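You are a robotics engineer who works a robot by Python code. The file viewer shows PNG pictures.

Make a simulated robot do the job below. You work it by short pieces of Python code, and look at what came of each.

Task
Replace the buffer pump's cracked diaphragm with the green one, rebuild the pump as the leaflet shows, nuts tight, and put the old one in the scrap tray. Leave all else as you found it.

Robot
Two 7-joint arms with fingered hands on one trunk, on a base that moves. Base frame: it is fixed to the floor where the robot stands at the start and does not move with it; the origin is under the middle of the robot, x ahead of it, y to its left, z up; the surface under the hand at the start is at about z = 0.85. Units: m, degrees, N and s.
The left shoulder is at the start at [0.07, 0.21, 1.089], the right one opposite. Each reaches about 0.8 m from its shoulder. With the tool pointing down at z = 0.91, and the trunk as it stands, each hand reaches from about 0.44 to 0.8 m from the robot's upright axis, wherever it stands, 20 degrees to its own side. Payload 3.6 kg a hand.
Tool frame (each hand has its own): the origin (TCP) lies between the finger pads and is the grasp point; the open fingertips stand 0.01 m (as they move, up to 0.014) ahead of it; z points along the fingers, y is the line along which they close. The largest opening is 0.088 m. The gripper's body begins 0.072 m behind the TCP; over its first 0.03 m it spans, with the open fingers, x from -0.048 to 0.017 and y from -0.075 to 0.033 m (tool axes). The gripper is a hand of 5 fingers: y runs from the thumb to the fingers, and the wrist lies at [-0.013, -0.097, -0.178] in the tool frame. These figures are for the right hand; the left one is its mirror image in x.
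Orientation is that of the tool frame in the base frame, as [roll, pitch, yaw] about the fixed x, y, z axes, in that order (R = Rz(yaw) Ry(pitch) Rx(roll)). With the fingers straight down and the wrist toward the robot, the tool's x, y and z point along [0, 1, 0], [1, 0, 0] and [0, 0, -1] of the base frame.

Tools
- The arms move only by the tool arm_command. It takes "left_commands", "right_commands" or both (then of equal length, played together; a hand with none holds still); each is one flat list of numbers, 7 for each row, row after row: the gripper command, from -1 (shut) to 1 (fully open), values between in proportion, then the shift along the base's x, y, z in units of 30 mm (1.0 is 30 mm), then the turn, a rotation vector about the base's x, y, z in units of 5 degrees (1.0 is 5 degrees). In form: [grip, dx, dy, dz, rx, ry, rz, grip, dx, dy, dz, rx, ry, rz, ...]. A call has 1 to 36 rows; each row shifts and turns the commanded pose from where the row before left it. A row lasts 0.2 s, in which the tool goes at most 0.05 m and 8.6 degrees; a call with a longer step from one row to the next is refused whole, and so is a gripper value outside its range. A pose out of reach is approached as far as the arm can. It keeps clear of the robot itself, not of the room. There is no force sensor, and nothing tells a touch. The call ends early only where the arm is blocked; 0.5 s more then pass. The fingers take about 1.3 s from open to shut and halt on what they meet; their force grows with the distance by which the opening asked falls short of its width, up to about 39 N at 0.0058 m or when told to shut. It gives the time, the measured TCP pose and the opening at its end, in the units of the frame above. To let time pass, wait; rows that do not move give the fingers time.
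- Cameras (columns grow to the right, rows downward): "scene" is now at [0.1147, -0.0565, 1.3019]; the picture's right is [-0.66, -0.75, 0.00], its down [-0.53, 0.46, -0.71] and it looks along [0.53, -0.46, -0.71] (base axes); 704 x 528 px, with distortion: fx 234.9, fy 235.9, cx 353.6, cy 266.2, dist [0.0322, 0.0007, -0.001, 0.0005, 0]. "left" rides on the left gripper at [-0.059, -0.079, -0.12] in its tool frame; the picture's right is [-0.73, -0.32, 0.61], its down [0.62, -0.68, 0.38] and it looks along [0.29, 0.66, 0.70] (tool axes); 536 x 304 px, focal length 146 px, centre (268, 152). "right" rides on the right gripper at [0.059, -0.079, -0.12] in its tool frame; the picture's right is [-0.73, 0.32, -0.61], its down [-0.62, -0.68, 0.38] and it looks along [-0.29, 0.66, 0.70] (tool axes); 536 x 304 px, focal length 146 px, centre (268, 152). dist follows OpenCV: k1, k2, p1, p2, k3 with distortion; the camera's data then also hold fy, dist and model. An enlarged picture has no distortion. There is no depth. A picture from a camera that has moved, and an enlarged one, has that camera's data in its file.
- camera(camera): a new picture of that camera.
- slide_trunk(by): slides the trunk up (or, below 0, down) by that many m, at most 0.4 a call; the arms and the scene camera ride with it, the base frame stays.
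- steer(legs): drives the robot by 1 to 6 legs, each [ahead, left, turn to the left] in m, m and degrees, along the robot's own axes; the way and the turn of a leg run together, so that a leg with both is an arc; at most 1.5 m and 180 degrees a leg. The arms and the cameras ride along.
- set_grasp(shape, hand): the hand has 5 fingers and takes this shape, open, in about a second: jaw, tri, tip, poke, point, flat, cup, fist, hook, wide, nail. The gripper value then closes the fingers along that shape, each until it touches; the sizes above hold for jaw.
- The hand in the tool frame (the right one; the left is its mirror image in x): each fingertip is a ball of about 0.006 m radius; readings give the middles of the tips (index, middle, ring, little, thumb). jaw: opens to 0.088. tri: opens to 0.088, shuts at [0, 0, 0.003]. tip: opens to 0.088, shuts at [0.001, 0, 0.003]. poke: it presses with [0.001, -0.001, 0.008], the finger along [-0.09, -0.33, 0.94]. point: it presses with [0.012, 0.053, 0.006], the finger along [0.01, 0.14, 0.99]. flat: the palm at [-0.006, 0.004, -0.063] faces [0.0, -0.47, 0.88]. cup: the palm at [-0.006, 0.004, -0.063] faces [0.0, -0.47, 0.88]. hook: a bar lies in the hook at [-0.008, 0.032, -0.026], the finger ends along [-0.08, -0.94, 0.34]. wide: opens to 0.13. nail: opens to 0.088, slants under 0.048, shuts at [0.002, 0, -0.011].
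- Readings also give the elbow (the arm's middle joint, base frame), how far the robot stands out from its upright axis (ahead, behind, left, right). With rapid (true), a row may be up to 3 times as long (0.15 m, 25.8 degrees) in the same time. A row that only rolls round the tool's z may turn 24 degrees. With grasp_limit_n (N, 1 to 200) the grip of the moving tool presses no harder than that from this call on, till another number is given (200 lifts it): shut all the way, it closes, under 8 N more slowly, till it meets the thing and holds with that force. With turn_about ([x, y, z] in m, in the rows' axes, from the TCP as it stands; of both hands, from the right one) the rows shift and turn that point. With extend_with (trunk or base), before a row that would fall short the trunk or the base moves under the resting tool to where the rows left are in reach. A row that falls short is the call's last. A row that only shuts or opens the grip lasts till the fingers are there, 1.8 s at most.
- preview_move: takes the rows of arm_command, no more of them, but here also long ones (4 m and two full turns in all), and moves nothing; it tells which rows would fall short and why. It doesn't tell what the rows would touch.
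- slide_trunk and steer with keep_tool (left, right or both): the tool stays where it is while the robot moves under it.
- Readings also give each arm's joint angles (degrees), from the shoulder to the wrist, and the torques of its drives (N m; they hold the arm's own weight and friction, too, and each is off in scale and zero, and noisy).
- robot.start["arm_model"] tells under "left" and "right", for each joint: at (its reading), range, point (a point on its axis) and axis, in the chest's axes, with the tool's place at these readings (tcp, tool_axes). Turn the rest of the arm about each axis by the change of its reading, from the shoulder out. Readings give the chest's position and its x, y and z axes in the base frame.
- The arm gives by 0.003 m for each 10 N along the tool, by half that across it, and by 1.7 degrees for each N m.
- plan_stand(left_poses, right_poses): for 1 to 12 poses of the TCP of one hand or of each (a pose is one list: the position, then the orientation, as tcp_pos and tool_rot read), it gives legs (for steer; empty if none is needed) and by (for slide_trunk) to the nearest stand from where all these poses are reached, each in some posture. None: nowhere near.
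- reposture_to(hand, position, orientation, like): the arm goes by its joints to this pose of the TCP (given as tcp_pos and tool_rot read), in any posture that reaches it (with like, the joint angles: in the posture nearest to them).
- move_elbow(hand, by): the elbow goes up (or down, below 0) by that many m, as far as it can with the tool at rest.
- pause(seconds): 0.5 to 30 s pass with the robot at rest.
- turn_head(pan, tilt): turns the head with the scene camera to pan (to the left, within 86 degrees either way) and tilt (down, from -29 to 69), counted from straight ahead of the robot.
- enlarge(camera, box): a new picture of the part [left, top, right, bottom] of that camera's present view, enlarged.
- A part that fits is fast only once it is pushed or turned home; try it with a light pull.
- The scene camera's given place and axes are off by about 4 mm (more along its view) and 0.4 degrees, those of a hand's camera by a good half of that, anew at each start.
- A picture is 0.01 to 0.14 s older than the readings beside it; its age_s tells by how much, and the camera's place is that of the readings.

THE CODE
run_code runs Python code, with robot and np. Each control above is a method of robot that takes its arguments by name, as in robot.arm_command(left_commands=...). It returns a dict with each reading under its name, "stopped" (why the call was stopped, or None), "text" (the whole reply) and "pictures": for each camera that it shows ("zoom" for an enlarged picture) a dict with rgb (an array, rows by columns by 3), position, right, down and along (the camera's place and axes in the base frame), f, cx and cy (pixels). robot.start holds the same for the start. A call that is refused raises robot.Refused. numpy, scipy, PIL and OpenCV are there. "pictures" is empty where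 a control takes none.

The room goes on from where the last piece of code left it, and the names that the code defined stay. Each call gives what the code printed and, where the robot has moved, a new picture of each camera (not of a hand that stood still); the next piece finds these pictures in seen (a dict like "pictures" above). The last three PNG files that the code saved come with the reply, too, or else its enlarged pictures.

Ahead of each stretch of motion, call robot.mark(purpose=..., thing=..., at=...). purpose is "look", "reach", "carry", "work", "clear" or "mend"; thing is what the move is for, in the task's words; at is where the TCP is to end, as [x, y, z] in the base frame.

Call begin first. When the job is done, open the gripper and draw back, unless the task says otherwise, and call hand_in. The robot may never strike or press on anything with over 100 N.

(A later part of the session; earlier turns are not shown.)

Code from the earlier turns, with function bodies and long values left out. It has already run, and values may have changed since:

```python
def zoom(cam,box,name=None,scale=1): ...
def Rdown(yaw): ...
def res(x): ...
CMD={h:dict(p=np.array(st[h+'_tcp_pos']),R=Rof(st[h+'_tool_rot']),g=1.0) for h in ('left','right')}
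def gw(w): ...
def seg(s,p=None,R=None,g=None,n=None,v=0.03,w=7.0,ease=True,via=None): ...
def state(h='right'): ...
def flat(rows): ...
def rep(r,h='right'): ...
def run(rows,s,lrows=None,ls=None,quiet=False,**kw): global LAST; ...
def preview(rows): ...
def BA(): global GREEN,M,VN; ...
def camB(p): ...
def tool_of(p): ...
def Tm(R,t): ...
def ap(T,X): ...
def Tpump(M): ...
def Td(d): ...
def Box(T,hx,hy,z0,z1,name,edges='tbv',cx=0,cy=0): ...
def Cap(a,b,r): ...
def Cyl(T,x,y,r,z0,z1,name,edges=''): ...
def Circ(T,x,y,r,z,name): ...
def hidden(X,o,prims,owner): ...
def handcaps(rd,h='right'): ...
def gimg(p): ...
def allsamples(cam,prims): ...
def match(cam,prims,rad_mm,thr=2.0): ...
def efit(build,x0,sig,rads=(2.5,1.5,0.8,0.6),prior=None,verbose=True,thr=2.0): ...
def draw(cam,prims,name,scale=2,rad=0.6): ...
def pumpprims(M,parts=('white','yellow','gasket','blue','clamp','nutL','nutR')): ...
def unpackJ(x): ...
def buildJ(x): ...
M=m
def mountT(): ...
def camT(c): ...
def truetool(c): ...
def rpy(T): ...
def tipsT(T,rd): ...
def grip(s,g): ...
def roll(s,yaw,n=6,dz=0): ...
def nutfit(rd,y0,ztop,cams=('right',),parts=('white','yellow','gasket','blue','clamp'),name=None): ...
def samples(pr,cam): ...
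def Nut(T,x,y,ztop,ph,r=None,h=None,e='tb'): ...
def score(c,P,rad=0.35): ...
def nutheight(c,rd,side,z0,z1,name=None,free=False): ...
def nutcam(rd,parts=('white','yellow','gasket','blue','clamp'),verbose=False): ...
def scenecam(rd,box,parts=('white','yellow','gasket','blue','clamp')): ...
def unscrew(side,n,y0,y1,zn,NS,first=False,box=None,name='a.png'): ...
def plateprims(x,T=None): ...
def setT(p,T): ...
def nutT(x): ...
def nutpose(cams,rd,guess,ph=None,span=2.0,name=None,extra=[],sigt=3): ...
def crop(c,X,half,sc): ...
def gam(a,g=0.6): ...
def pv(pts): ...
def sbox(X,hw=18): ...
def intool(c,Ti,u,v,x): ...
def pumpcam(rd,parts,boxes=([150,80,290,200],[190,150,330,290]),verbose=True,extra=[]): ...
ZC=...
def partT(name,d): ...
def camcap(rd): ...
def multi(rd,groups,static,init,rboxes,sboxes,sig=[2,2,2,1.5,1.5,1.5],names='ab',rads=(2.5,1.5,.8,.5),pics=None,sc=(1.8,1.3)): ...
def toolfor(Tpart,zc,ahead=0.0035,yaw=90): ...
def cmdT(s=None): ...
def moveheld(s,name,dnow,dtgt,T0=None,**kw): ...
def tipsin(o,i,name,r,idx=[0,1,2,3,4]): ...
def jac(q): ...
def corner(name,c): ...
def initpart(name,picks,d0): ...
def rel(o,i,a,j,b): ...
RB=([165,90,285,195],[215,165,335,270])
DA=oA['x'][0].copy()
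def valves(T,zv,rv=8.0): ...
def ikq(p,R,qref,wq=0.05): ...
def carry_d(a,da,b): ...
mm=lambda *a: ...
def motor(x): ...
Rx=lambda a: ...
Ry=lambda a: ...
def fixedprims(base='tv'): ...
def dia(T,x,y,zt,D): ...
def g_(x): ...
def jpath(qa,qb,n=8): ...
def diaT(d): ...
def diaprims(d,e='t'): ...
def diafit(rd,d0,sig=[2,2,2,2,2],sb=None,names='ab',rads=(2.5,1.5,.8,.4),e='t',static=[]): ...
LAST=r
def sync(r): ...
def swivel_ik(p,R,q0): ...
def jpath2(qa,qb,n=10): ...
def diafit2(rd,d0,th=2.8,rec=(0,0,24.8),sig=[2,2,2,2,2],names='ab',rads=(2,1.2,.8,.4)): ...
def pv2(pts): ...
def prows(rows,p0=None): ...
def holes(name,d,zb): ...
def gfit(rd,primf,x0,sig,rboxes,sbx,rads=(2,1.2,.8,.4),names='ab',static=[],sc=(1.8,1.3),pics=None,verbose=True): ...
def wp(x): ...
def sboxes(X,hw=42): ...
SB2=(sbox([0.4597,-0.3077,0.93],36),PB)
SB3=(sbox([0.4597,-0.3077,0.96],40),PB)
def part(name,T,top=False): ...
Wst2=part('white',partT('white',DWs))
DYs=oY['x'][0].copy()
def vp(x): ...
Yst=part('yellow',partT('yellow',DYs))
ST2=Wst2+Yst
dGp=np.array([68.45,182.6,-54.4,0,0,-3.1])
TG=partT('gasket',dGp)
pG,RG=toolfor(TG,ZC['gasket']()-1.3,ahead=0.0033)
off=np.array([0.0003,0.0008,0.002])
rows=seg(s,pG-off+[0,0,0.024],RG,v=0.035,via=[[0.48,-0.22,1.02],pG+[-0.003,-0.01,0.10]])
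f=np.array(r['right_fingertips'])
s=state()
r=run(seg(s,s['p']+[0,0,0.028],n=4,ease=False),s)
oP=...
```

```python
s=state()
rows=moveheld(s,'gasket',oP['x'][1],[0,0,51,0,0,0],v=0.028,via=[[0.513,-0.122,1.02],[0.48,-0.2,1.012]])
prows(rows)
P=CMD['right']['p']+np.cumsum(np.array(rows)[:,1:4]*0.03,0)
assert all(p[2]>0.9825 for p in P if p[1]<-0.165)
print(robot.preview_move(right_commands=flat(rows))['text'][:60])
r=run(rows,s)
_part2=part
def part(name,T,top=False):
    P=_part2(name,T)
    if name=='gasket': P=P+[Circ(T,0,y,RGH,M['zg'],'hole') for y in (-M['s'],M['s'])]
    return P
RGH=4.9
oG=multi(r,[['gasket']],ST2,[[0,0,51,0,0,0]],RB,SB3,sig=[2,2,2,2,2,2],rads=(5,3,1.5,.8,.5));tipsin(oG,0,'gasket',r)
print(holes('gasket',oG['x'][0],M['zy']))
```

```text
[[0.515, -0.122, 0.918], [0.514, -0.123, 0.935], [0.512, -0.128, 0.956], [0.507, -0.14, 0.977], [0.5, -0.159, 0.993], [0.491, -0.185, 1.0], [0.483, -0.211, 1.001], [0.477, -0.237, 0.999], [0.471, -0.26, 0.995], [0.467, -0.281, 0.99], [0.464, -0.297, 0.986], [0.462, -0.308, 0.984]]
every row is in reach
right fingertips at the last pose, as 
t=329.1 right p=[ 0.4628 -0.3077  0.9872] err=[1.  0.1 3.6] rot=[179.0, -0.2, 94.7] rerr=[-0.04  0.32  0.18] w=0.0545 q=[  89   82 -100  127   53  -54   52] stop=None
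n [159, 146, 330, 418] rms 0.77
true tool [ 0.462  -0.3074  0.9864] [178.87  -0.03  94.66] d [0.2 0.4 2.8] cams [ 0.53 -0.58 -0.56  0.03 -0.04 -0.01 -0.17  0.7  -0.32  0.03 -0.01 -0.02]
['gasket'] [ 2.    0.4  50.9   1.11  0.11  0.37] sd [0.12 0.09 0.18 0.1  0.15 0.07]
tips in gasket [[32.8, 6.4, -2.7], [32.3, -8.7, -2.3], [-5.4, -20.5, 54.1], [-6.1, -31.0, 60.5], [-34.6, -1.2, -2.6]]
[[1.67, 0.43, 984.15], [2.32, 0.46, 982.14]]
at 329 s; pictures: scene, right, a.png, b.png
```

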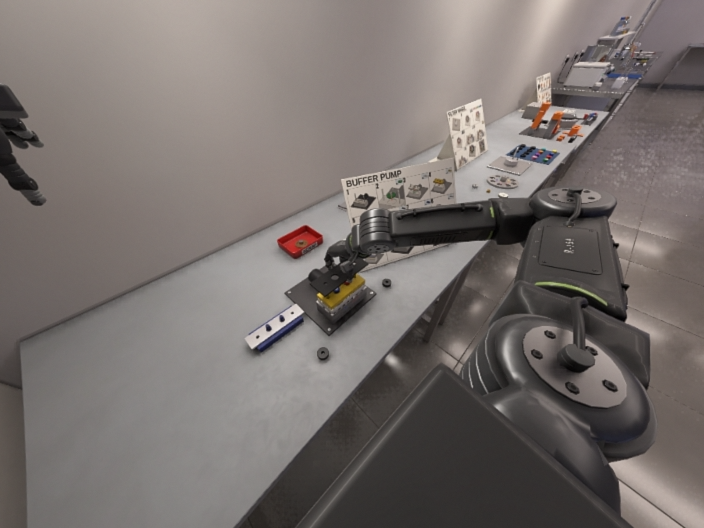

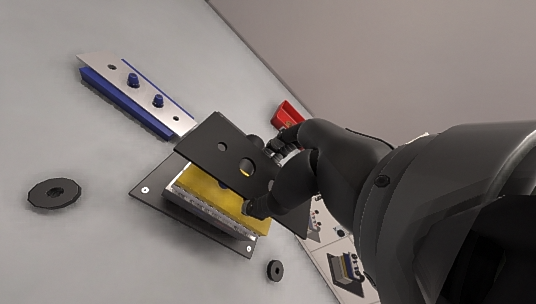

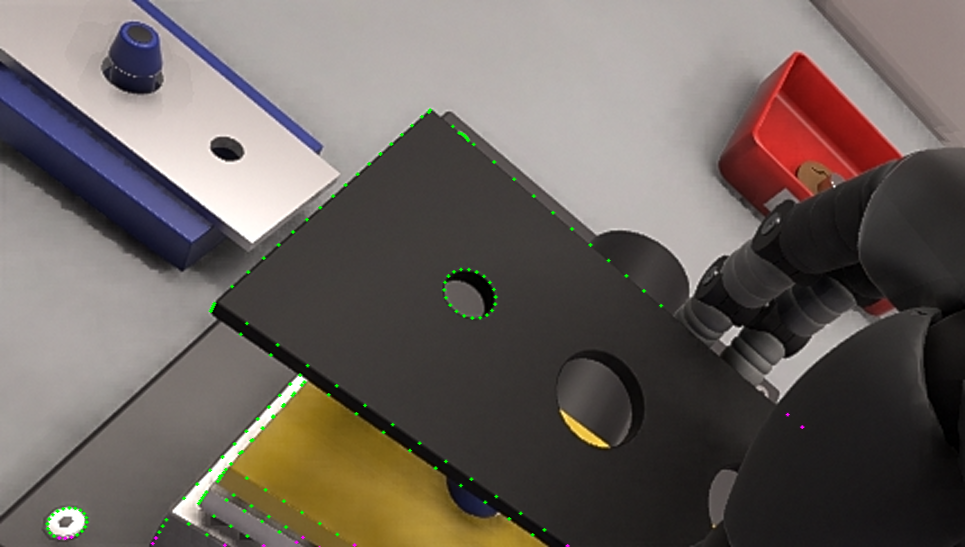

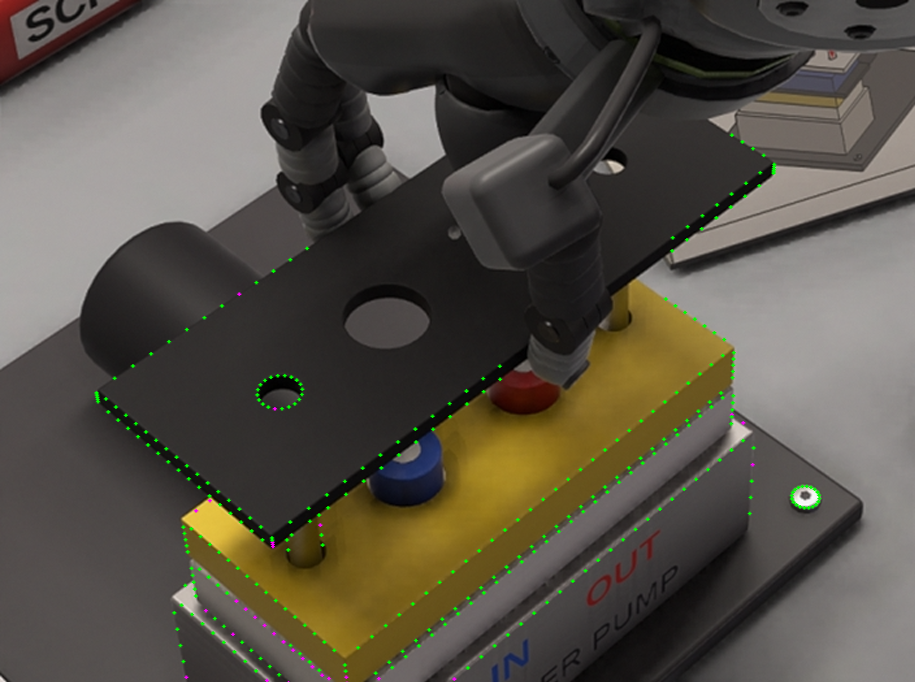

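```python
s=state()
rows=moveheld(s,'gasket',oG['x'][0],[0,-0.4,47,0,0,0],n=3)
r=run(rows,s)
oG=multi(r,[['gasket']],ST2,[[0,0,47,0,0,0]],RB,SB3,sig=[2,2,2,2,2,2],rads=(3,1.5,.8,.5),names='b');tipsin(oG,0,'gasket',r)
print(holes('gasket',oG['x'][0],M['zy']),r['chest position'])
```

```text
t=329.9 right p=[ 0.4609 -0.3076  0.9825] err=[1.  1.2 2.8] rot=[178.7, 0.7, 94.2] rerr=[0.19 0.15 0.04] w=0.0545 q=[  88   82 -101  128   51  -55   54] stop=None
n [175, 129, 330, 406] rms 0.77
true tool [ 0.4605 -0.3071  0.9823] [178.7    0.84  94.22] d [0.6 1.7 2.6] cams [ 0.03  0.86 -1.26 -0.07 -0.05 -0.04 -0.23  0.67 -0.3   0.02 -0.01 -0.03]
['gasket'] [ 0.56  0.76 46.79  0.19 -0.12 -0.08] sd [0.14 0.09 0.2  0.12 0.16 0.08]
tips in gasket [[32.8, 6.4, -2.7], [32.3, -8.7, -2.3], [-5.4, -20.6, 54.1], [-6.0, -31.1, 60.5], [-34.6, -1.2, -2.5]]
[[0.64, 0.77, 979.21], [0.49, 0.77, 978.86]] [0.0037, -0.0009, 1.2185]
at 330 s; pictures: scene, right, b.png
```

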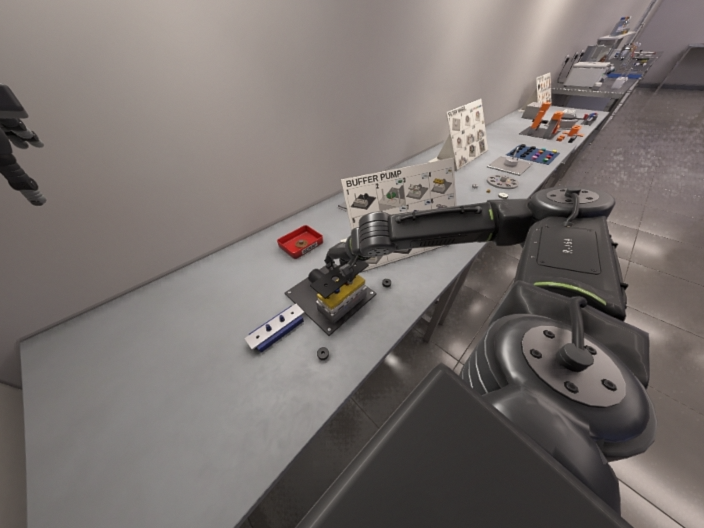

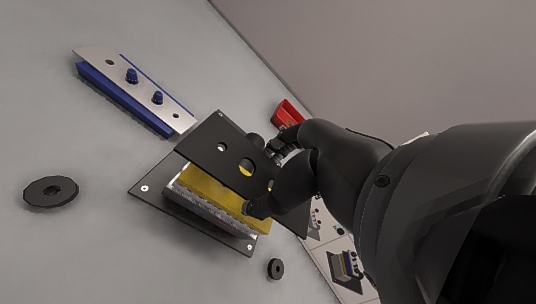

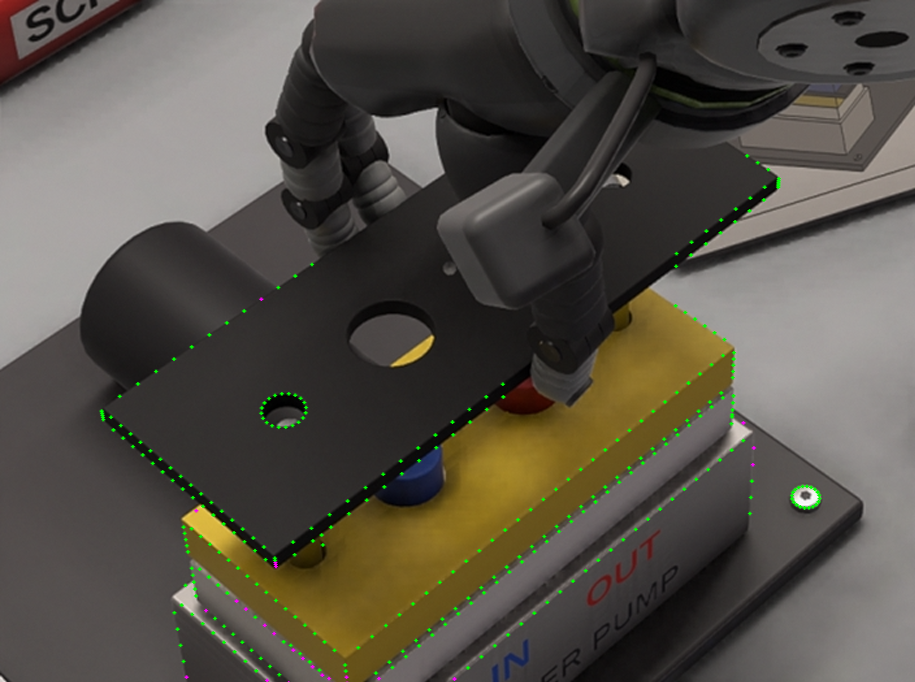

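```python
s=state()
rows=moveheld(s,'gasket',oG['x'][0],[0,-0.2,45.8,0,0,0],n=1)
rows+=seg(s,s['p']+[0,0,-0.006],n=2,ease=False)
r=run(rows,s)
oG=multi(r,[['gasket']],ST2,[[0,0,40,0,0,0]],RB,SB3,sig=[2,2,2,2,2,2],rads=(4,2.5,1.5,.8,.5),names='');h=holes('gasket',oG['x'][0],M['zy']);print(h)
assert max(h[0][2],h[1][2])<975
s=state()
rows=moveheld(s,'gasket',oG['x'][0],[0.1,-0.5,12,0,0,0],n=4)
r=run(rows,s)
oG=multi(r,[['gasket']],ST2,[[0,0,12.5,0,0,0]],RB,SB2,sig=[2,2,2,2,2,2],rads=(4,2.5,1.5,.8,.5),names='ab');tipsin(oG,0,'gasket',r);print(holes('gasket',oG['x'][0],M['zy']))
```

```text
t=330.8 right p=[ 0.4589 -0.3079  0.9756] err=[-0.5  1.9  2.9] rot=[178.5, 1.0, 94.3] rerr=[ 0.1  -0.17  0.06] w=0.0545 q=[  87   82 -101  128   49  -54   55] stop=None
n [174, 114, 327, 407] rms 0.8
true tool [ 0.4595 -0.308   0.9756] [178.46   1.14  94.23] d [0.1 1.8 2.9] cams [ 1.15 -0.59 -0.27 -0.04 -0.05 -0.01  0.02  0.93 -0.08  0.04 -0.04 -0.03]
['gasket'] [-0.82  0.23 40.2   1.5  -0.33  0.23] sd [0.13 0.09 0.21 0.13 0.18 0.08]
[[-1.02, 0.27, 973.8], [-0.59, 0.3, 971.09]]
t=332.0 right p=[ 0.4594 -0.3087  0.9462] err=[-0.9  1.8  1.6] rot=[179.0, 2.6, 94.3] rerr=[-0.01  0.01  0.27] w=0.0545 q=[  84   80 -103  126   43  -53   58] stop=None
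n [199, 101, 297, 349] rms 0.75
true tool [ 0.4595 -0.3093  0.9476] [178.94   2.62  94.3 ] d [-0.9  1.2  3. ] cams [ 1.74 -0.05 -0.82 -0.02  0.04 -0.01  0.27  0.65  0.33  0.01 -0.06 -0.03]
['gasket'] [-0.78 -0.63 12.26 -1.21  0.09  0.1 ] sd [0.13 0.07 0.21 0.15 0.16 0.08]
tips in gasket [[32.7, 6.0, -2.8], [32.3, -8.4, -1.0], [-5.3, -21.0, 54.1], [-5.9, -31.4, 60.5], [-33.6, -0.7, -2.1]]
[[-0.87, -0.69, 943.41], [-0.69, -0.66, 945.6]]
at 332 s; pictures: scene, right, a.png, b.png
```

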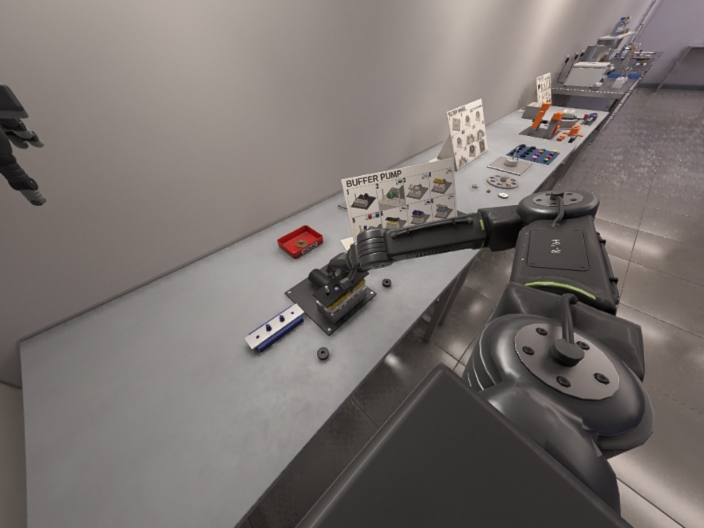

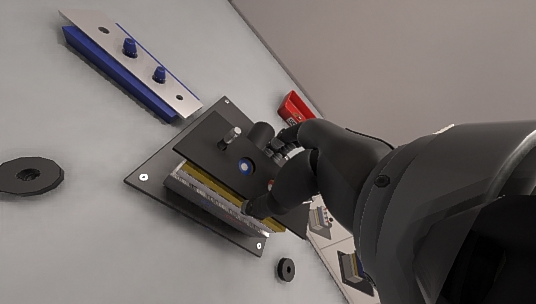

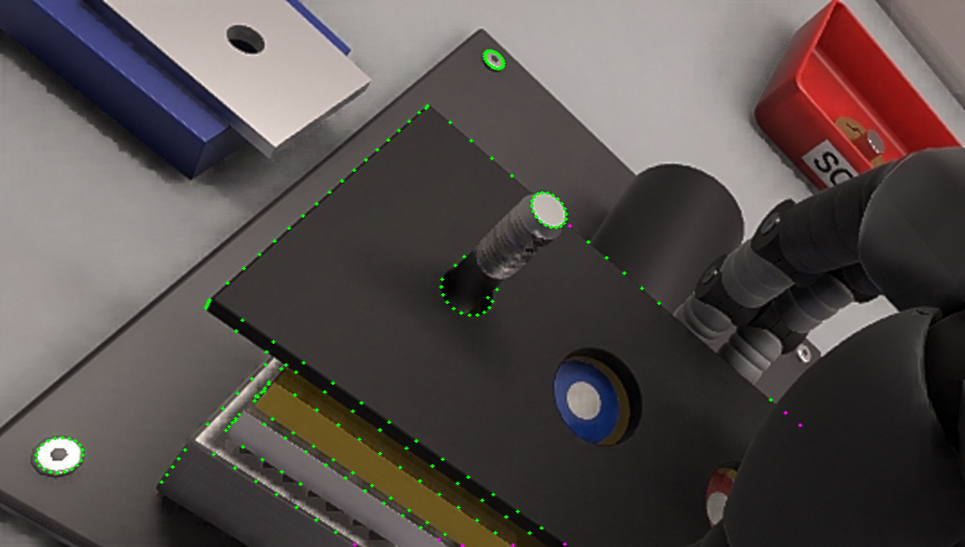

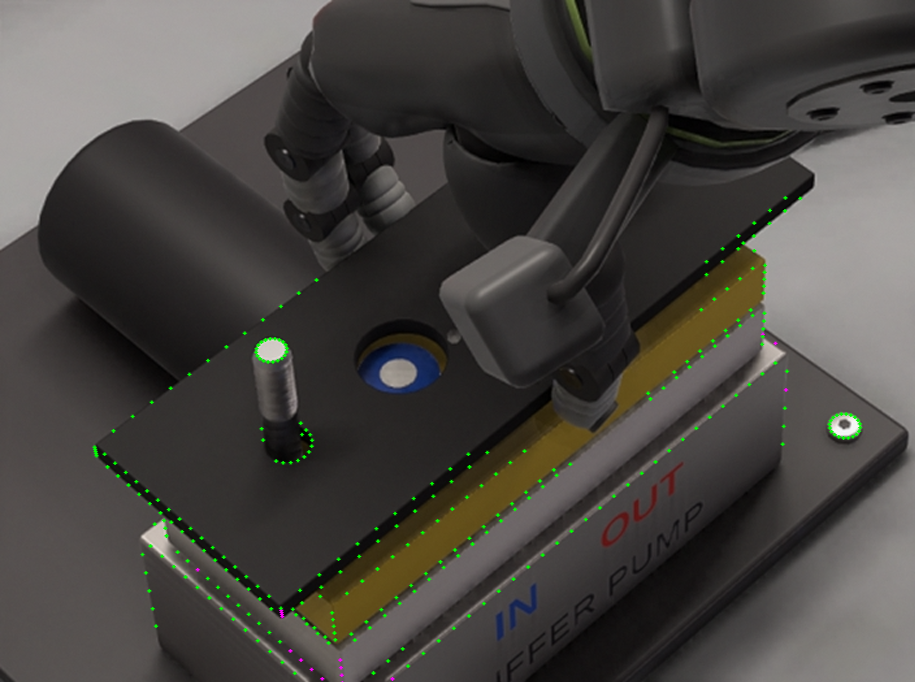

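```python
s=state()
rows=moveheld(s,'gasket',oG['x'][0],[0.3,-0.2,11.3,-0.3,0,0.1],n=1)
rows+=seg(s,s['p']+[0,0,-0.0108],n=4,ease=False)
r=run(rows,s)
oG=multi(r,[['gasket']],ST2,[[0,0,1,0,0,0]],RB,SB2,sig=[2,2,2,2,2,2],rads=(4,2.5,1.5,.8,.5),names='ab');tipsin(oG,0,'gasket',r);print(holes('gasket',oG['x'][0],M['zy']))
```

```text
t=333.5 right p=[ 0.4599 -0.3082  0.9357] err=[-1.5  1.8  2.9] rot=[179.0, 1.9, 94.4] rerr=[-0.23  0.07  0.37] w=0.0507 q=[  82   80 -103  125   41  -51   60] stop=None
n [187, 89, 256, 310] rms 0.83
true tool [ 0.4602 -0.3084  0.9362] [179.04   1.89  94.29] d [-1.2  1.6  3.4] cams [-0.29  0.14 -1.3   0.03 -0.01  0.05 -0.16  0.51  0.44  0.   -0.02 -0.02]
['gasket'] [-0.18  0.69  0.59 -0.39  0.32 -0.44] sd [0.14 0.08 0.23 0.17 0.17 0.09]
tips in gasket [[31.4, 6.0, -2.0], [31.9, -8.6, -0.8], [-4.4, -22.1, 54.8], [-6.4, -30.2, 59.1], [-31.5, -2.0, -2.7]]
[[0.2, 0.67, 932.48], [-0.58, 0.67, 933.19]]
at 334 s; pictures: scene, right, a.png, b.png
```

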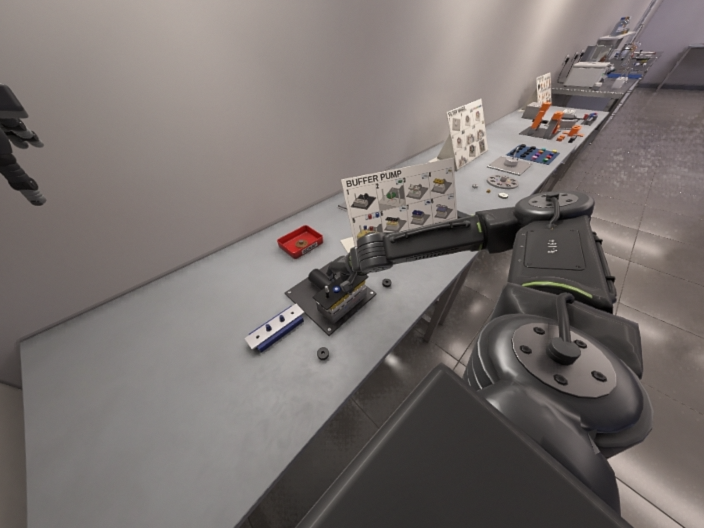

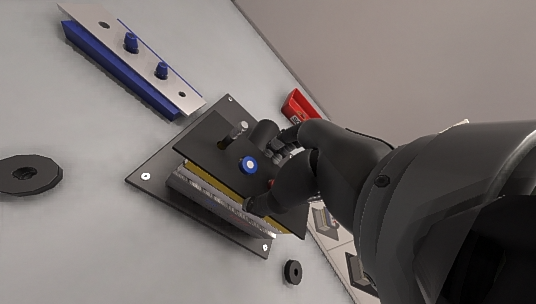

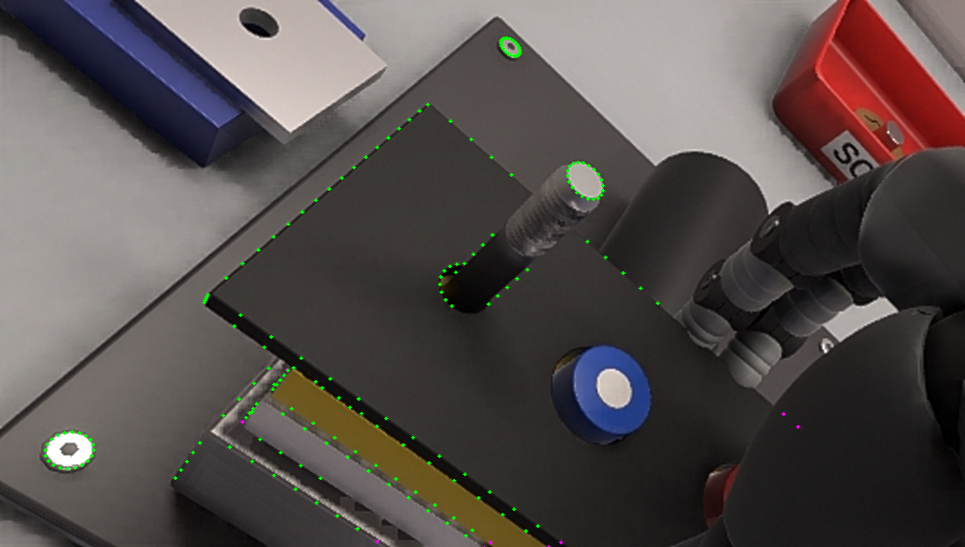

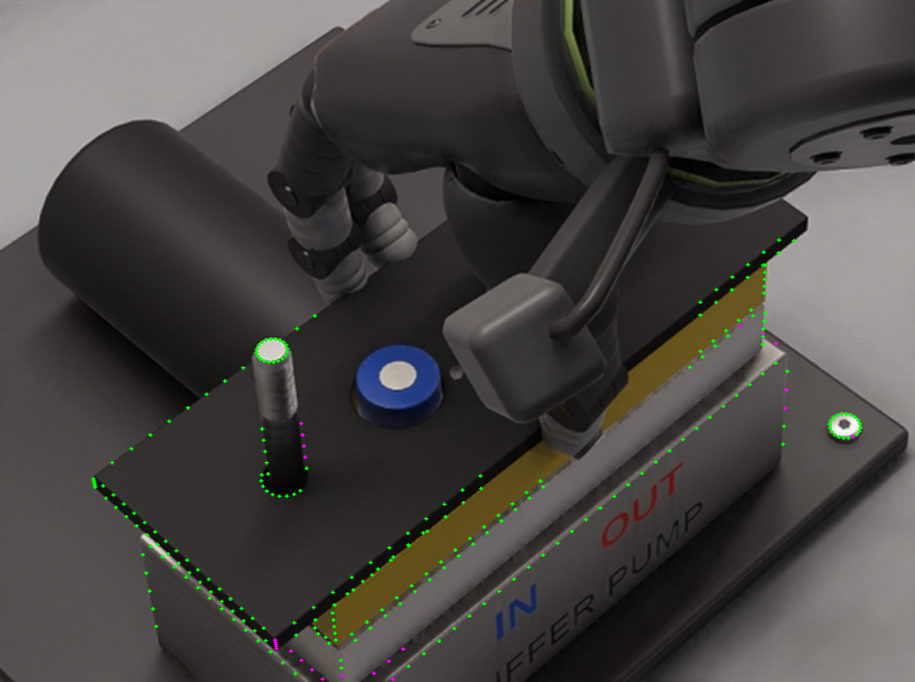

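```python
robot.mark(purpose='clear',thing='gasket',at=[0.46,-0.307,1.0])
s=state()
rows=grip(s,gw(0.068))
rows+=seg(s,[0.461,-0.308,0.997],Rdown(94.4),n=4)
r=run(rows,s)
oG=multi(r,[['gasket']],ST2,[[0,0.6,0,0,0,-0.4]],RB,SB2,sig=[2,2,2,2,2,2],rads=(2.5,1.5,.8,.5),names='b')
DGs=oG['x'][0].copy()
pr=zoom('right',[160,130,290,260],'a.png',1.7)
```

```text
t=335.9 right p=[ 0.4618 -0.3068  0.9989] err=[0.8 1.2 1.9] rot=[179.8, 0.2, 94.4] rerr=[-0.18 -0.21  0.  ] w=0.0692 q=[ 88  82 -96 128  56 -58  51] stop=None
n [171, 144, 334, 376] rms 0.78
true tool [ 0.4609 -0.3056  1.    ] [179.83   0.19  94.37] d [-0.1  2.4  3. ] cams [-0.13  0.49 -0.15 -0.02  0.01 -0.02 -0.2   0.5   0.31  0.   -0.02 -0.02]
['gasket'] [ 0.04  0.48 -0.34  0.25  0.86 -0.52] sd [0.11 0.09 0.19 0.1  0.13 0.07]
at 336 s; pictures: scene, right, b.png, a.png
```

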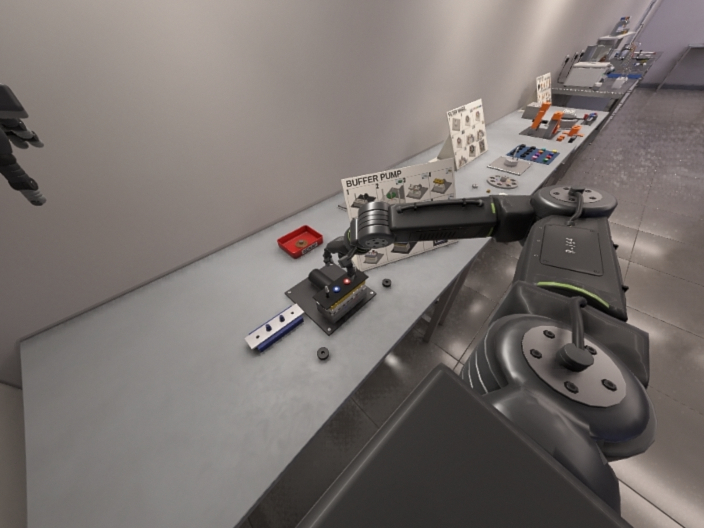

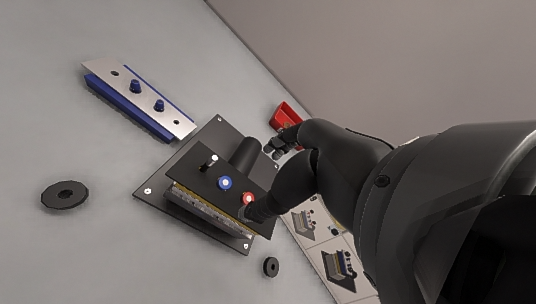

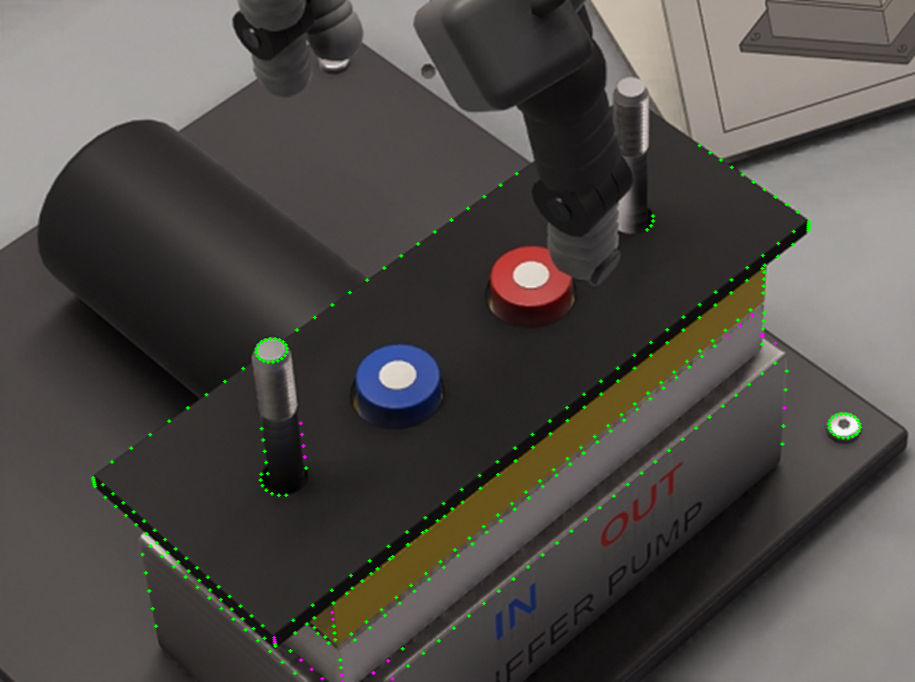

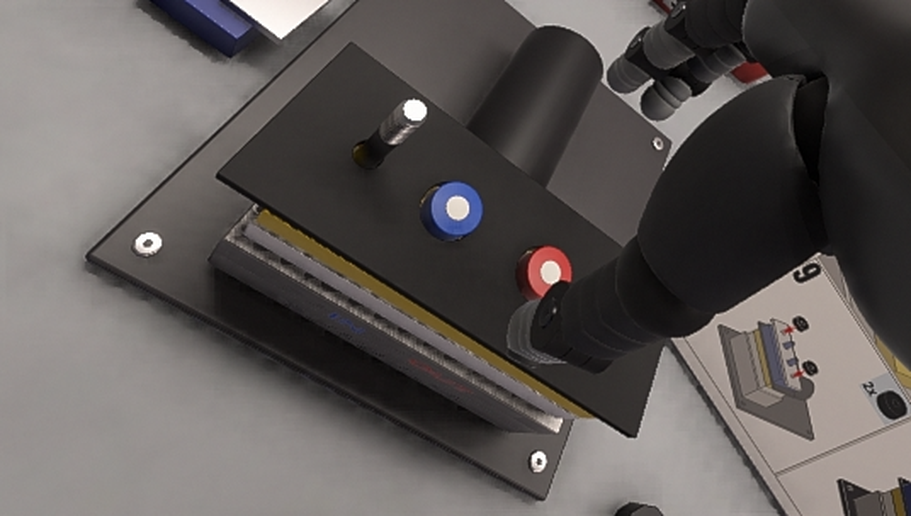

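```python
DGs[2:5]=0;ST3=ST2+part('gasket',partT('gasket',DGs))
dA=np.array([67.6,181.75,-84.2,0,0,-2.0])
TA=partT('blue',dA);pA,RA=toolfor(TA,M['zg']+7.2,ahead=0.0033)
robot.mark(purpose='reach',thing='blue head with the clamp plate',at=pA.round(4).tolist())
r=robot.set_grasp(shape='jaw',hand='right');LAST.update(r);print(r['stopped'])
s=state();s['g']=gw(0.070);off=np.array([-0.001,0.0003,0.0025])
rows=seg(s,pA-off+[0,0,0.036],RA,v=0.035,via=[[0.48,-0.22,1.02],pA+[-0.003,-0.01,0.11]])
prows(rows)
r=run(rows,s,grasp_limit_n=200)
oA=multi(r,[['blue'],['clamp']],ST3,[dA,carry_d('blue',dA,'clamp')],RB,sboxes([0.513,-0.121,0.875]),sig=[1,1,.3,.2,.2,1],names='ab',rads=(3,1.5,.8,.5));tipsin(oA,0,'blue',r);rel(oA,0,'blue',1,'clamp')
```

```text
None
[[0.464, -0.295, 1.0], [0.469, -0.274, 1.002], [0.475, -0.249, 1.002], [0.483, -0.221, 0.998], [0.491, -0.192, 0.987], [0.498, -0.166, 0.971], [0.505, -0.145, 0.951], [0.51, -0.131, 0.929], [0.512, -0.124, 0.91], [0.513, -0.121, 0.896]]
t=340.2 right p=[ 0.5111 -0.1191  0.8986] err=[-1.9  2.2  2.3] rot=[-179.7, 0.0, 92.8] rerr=[-0.01  0.3   0.05] w=0.0676 q=[  78   42 -102  113   35  -67   84] stop=None
n [152, 93, 176, 398] rms 0.72
true tool [ 0.5104 -0.1201  0.8989] [-179.85    0.14   92.64] d [-2.7  1.2  2.6] cams [ 0.55  0.75 -0.07 -0.03  0.04  0.    0.09  0.14 -0.4   0.   -0.04 -0.05]
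['blue'] [ 67.81 181.83 -84.25  -0.08   0.06  -2.12] sd [0.18 0.14 0.23 0.16 0.13 0.12]
['clamp'] [ 68.1  181.9  -84.12   0.01   0.11  -2.14] sd [0.18 0.13 0.23 0.16 0.17 0.12]
tips in blue [[38.1, 5.4, 33.9], [39.6, -8.4, 34.0], [39.6, -22.6, 37.0], [40.2, -35.5, 49.8], [-44.1, 0.2, 35.6]]
clamp rel to blue [0.28 0.06 0.13] [ 0.09  0.05 -0.02]
at 340 s; pictures: scene, right, a.png, b.png
```

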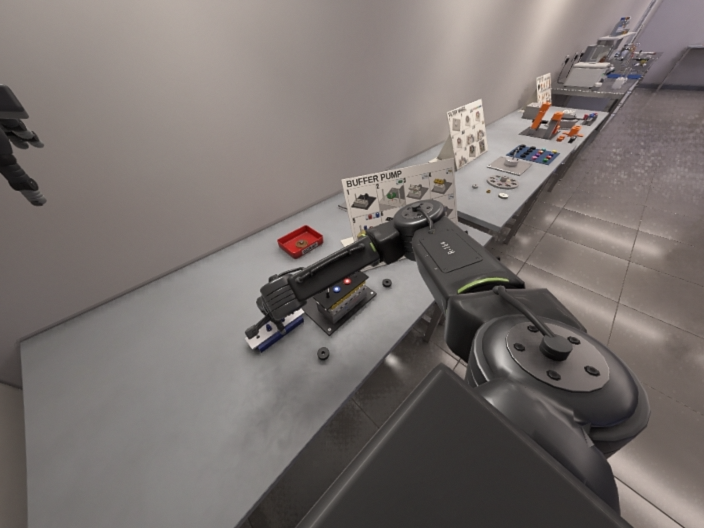

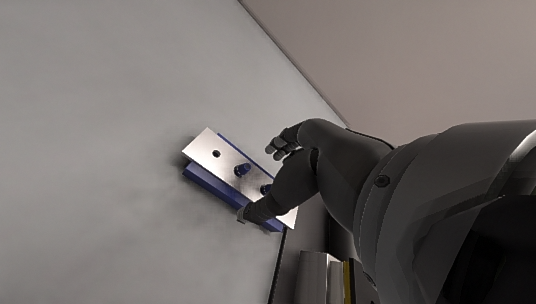

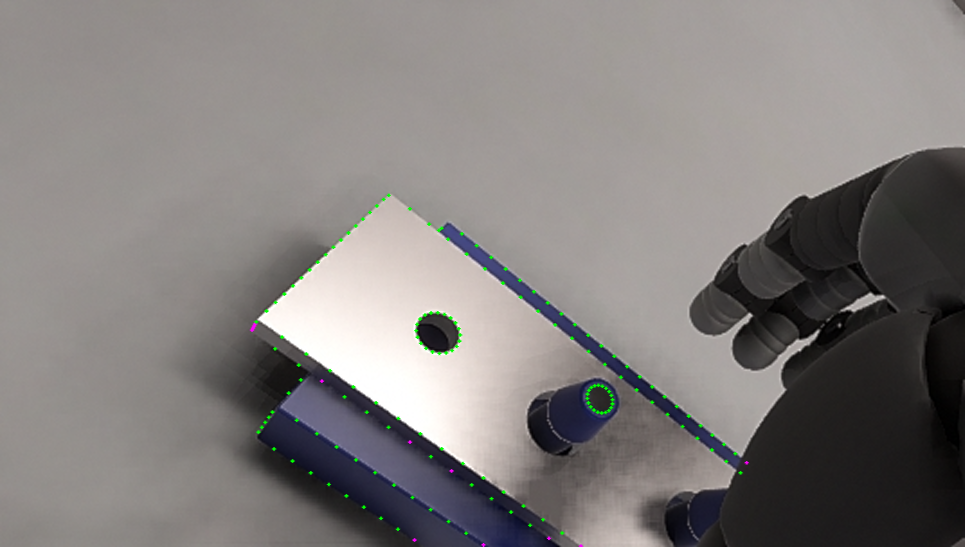

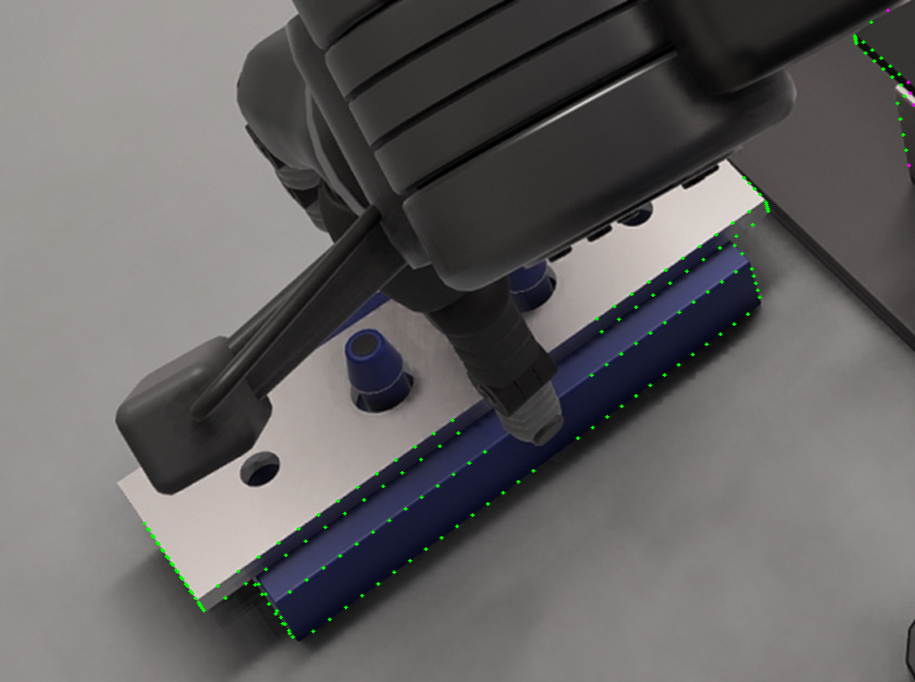

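```python
s=state()
r=run(seg(s,s['p']+[0.0023,-0.0002,-0.0362],n=5),s)
oA=multi(r,[['blue'],['clamp']],ST3,oA['x'],RB,sboxes([0.513,-0.121,0.875]),sig=[.4,.4,.2,.2,.2,.4],names='a');tipsin(oA,0,'blue',r);rel(oA,0,'blue',1,'clamp')
```

```text
t=341.6 right p=[ 0.5143 -0.117   0.8612] err=[-1.   4.5  1.1] rot=[-179.7, 0.0, 92.8] rerr=[-0.01  0.3   0.05] w=0.0676 q=[  73   41 -103  109   30  -64   85] stop=None
n [147, 38, 44, 289] rms 0.7
true tool [ 0.5139 -0.1196  0.8619] [-179.86    0.02   92.75] d [-1.5  1.8  1.8] cams [ 1.08  0.46 -0.17 -0.01  0.04  0.01  0.05  0.2   0.17 -0.01 -0.04 -0.04]
['blue'] [ 67.74 181.78 -84.22  -0.1    0.13  -2.07] sd [0.16 0.16 0.17 0.17 0.14 0.13]
['clamp'] [ 68.03 181.92 -84.21  -0.03   0.13  -2.18] sd [0.19 0.19 0.18 0.17 0.17 0.16]
tips in blue [[41.8, 5.9, -3.0], [43.3, -7.9, -2.9], [43.3, -22.1, 0.1], [43.9, -35.0, 12.9], [-40.4, 0.6, -1.4]]
clamp rel to blue [0.26 0.14 0.02] [ 0.07 -0.   -0.11]
at 342 s; pictures: scene, right, a.png
```

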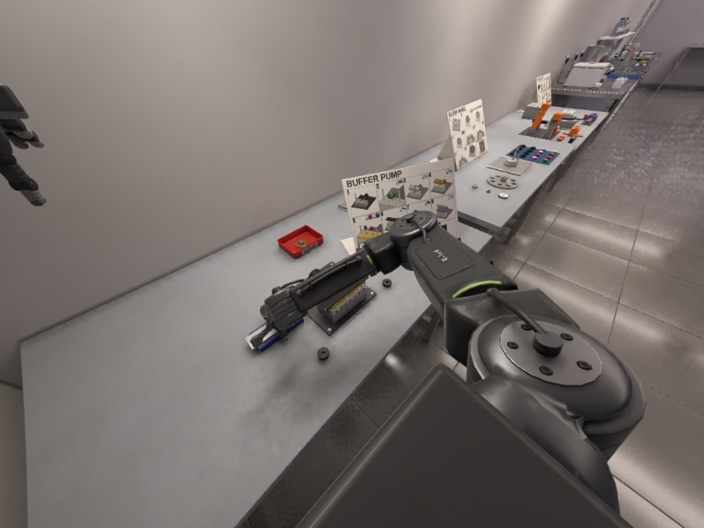

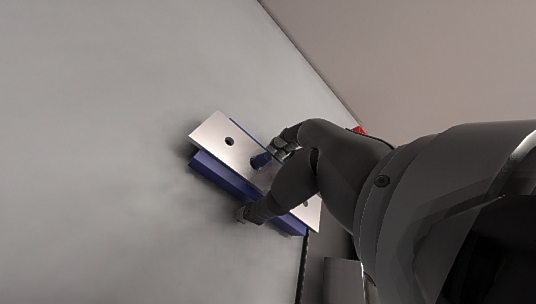

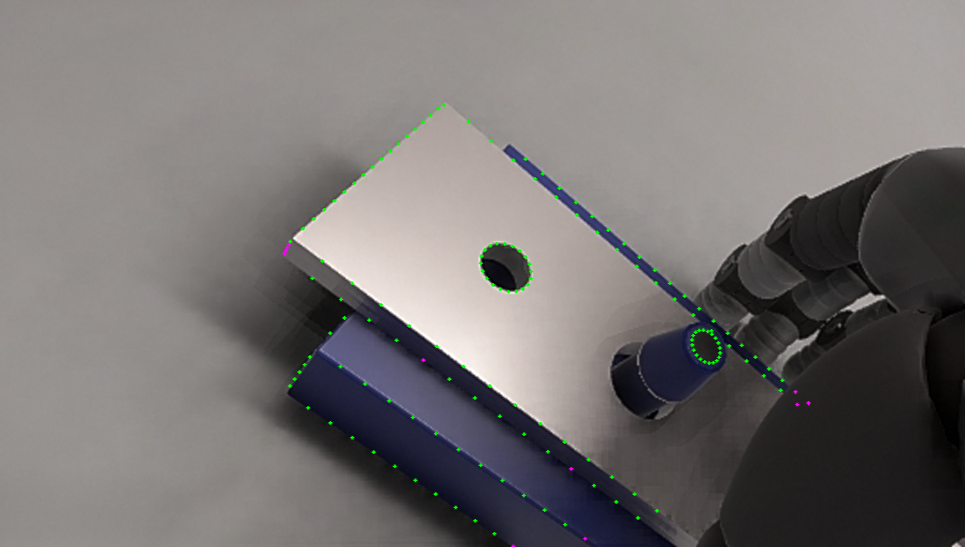

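```python
s=state()
r=run(seg(s,s['p']+[-0.0008,-0.0006,0],n=1)+grip(s,gw(0.041)),s)
print(r['right_fingertips'])
robot.mark(purpose='carry',thing='blue head with the clamp plate onto the studs',at=[0.4597,-0.3077,0.95])
s=state()
r=run(seg(s,s['p']+[0,0,0.03],n=4),s)
print(r['right_fingertips'])
d0=oA['x'][0]+[0,0,28,0,0,0]
oA=multi(r,[['blue'],['clamp']],ST3,[d0,carry_d('blue',d0,'clamp')],RB,sboxes([0.513,-0.121,0.90]),sig=[2,2,2,3,3,2],names='ab',rads=(5,3,1.5,.8,.5));tipsin(oA,0,'blue',r);rel(oA,0,'blue',1,'clamp')
```

```text
t=343.1 right p=[ 0.5141 -0.1197  0.8626] err=[-0.4  2.4  2.5] rot=[180.0, 0.2, 92.6] rerr=[-0.2  -0.01 -0.15] w=0.037 q=[  73   41 -103  109   30  -64   85] stop=None
[[0.003, 0.0301, 0.0024], [-0.0085, 0.03, 0.0034], [-0.0232, 0.028, 0.0001], [-0.0362, 0.0271, -0.0095], [0.0039, -0.0283, 0.0036]]
t=344.5 right p=[ 0.5137 -0.1202  0.8905] err=[-0.8  1.9  0.4] rot=[-179.9, 0.2, 92.6] rerr=[-0.2   0.09 -0.15] w=0.0398 q=[  77   42 -102  112   34  -66   84] stop=None
[[0.0052, 0.0276, 0.0048], [-0.0091, 0.0281, 0.0053], [-0.023, 0.0262, -0.0001], [-0.0365, 0.0236, -0.0101], [0.0022, -0.0312, 0.0034]]
n [138, 44, 66, 350] rms 0.72
true tool [ 0.5133 -0.1214  0.8906] [-179.94    0.16   92.7 ] d [-1.2  0.6  0.5] cams [ 1.04  1.   -0.52 -0.05  0.05  0.02  0.28  0.27 -0.39  0.01 -0.06 -0.05]
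['blue'] [ 67.7  180.32 -57.8    0.24   0.51  -5.24] sd [0.25 0.19 0.39 0.2  0.2  0.12]
['clamp'] [ 67.51 180.47 -58.12   0.14   0.19  -1.67] sd [0.45 0.2  0.66 0.43 0.43 0.27]
tips in blue [[28.3, 7.7, -2.5], [29.6, -6.6, -2.9], [28.5, -20.5, 2.5], [26.5, -34.1, 12.6], [-30.2, 1.4, -1.6]]
clamp rel to blue [-0.32  0.18 -0.33] [-0.1  -0.32  3.57]
at 344 s; pictures: scene, right, a.png, b.png
```

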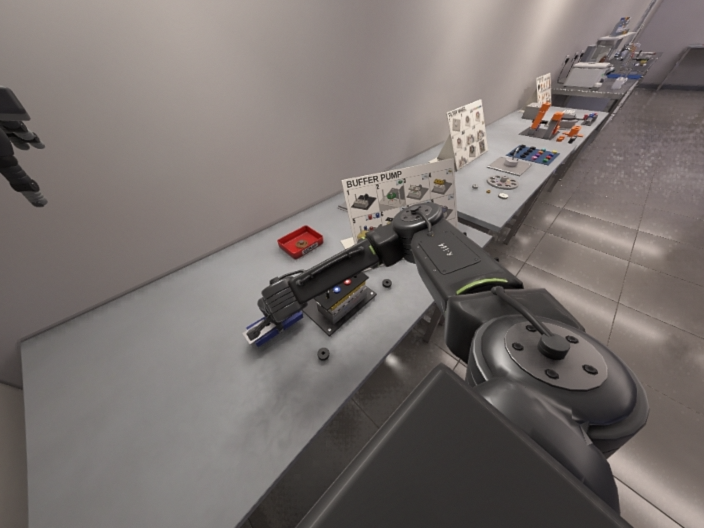

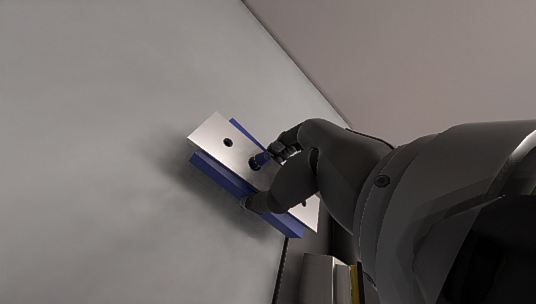

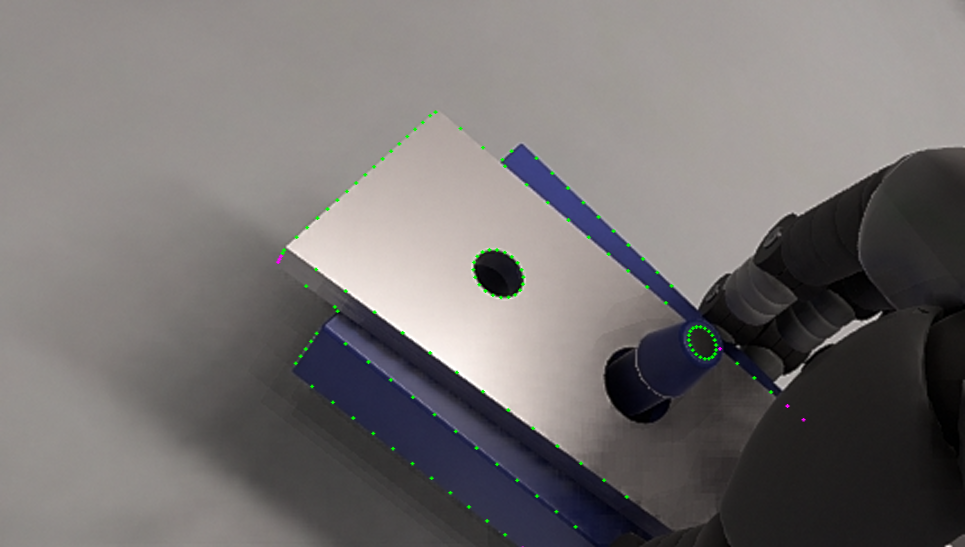

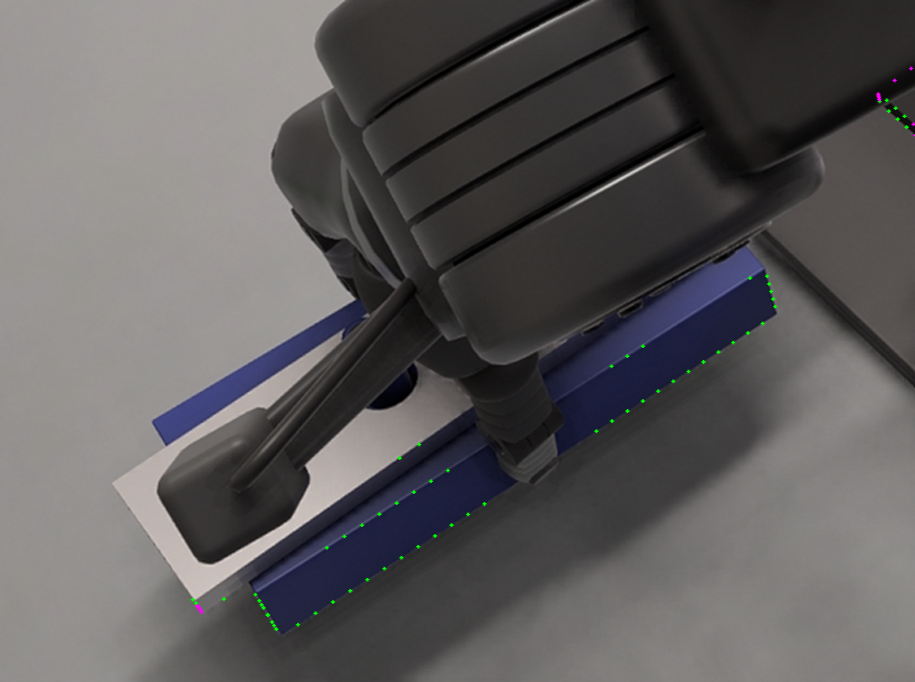

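```python
s=state()
rows=moveheld(s,'blue',oA['x'][0],[0,0,46.5,0,0,0],v=0.03,via=[[0.513,-0.122,1.035],[0.48,-0.195,1.022]])
prows(rows)
P=CMD['right']['p']+np.cumsum(np.array(rows)[:,1:4]*0.03,0)
assert all(p[2]>0.992 for p in P if p[1]<-0.175)
print(robot.preview_move(right_commands=flat(rows))['text'][:60])
r=run(rows,s);print(r['right_fingertips'])
d0=np.array([0,0,46.,0,0,0])
oA=multi(r,[['blue'],['clamp']],ST3,[d0,d0+[-0.3,0.2,0,0,0,3.5]],RB,SB3,sig=[2,2,2,2,2,2],names='ab',rads=(5,3,1.5,.8,.5));tipsin(oA,0,'blue',r);rel(oA,0,'blue',1,'clamp')
print(holes('blue',oA['x'][0],M['zg']),holes('clamp',oA['x'][1],M['zh']))
```

```text
[[0.514, -0.122, 0.902], [0.514, -0.123, 0.918], [0.513, -0.126, 0.938], [0.51, -0.131, 0.961], [0.505, -0.142, 0.984], [0.498, -0.162, 1.002], [0.49, -0.187, 1.01], [0.482, -0.213, 1.012], [0.476, -0.238, 1.009], [0.471, -0.261, 1.005], [0.467, -0.28, 1.001], [0.464, -0.296, 0.997], [0.462, -0.307, 0.994]]
every row is in reach
right fingertips at the last pose, as 
t=347.7 right p=[ 0.4639 -0.2979  0.9975] err=[1.9 9.3 3.1] rot=[179.2, 0.4, 98.5] rerr=[-0.11 -0.31  0.51] w=0.041 q=[ 88  83 -96 127  58 -55  46] stop=None
[[0.0069, 0.0294, 0.0048], [-0.0084, 0.0299, 0.0038], [-0.023, 0.0262, -0.0001], [-0.0362, 0.02, -0.01], [0.0066, -0.0296, 0.003]]
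n [111, 201, 319, 393] rms 0.81
true tool [ 0.4628 -0.2982  0.9984] [179.24   0.49  98.65] d [0.8 9.  4. ] cams [ 1.27 -0.63 -0.4   0.02  0.02 -0.06 -0.04  0.61 -0.2   0.02 -0.03 -0.03]
['blue'] [ 0.93 -1.72 46.5   1.68  2.6  -3.03] sd [0.35 0.44 0.55 0.65 0.3  0.43]
['clamp'] [ 0.69  3.51 45.88  3.22 -2.46  5.67] sd [0.22 0.17 0.38 0.25 0.5  0.11]
tips in blue [[30.7, 21.5, 1.9], [32.9, 6.4, 3.6], [30.8, -8.4, 7.9], [25.6, -21.9, 17.9], [-27.9, 14.1, 0.4]]
clamp rel to blue [-1.08  5.55 -0.81] [ 1.47 -4.88  8.8 ]
[[3.26, -1.51, 984.47], [-2.26, -1.32, 981.56]] [[-4.36, 3.35, 1004.85], [5.96, 4.02, 999.28]]
at 348 s; pictures: scene, right, left, a.png, b.png
```

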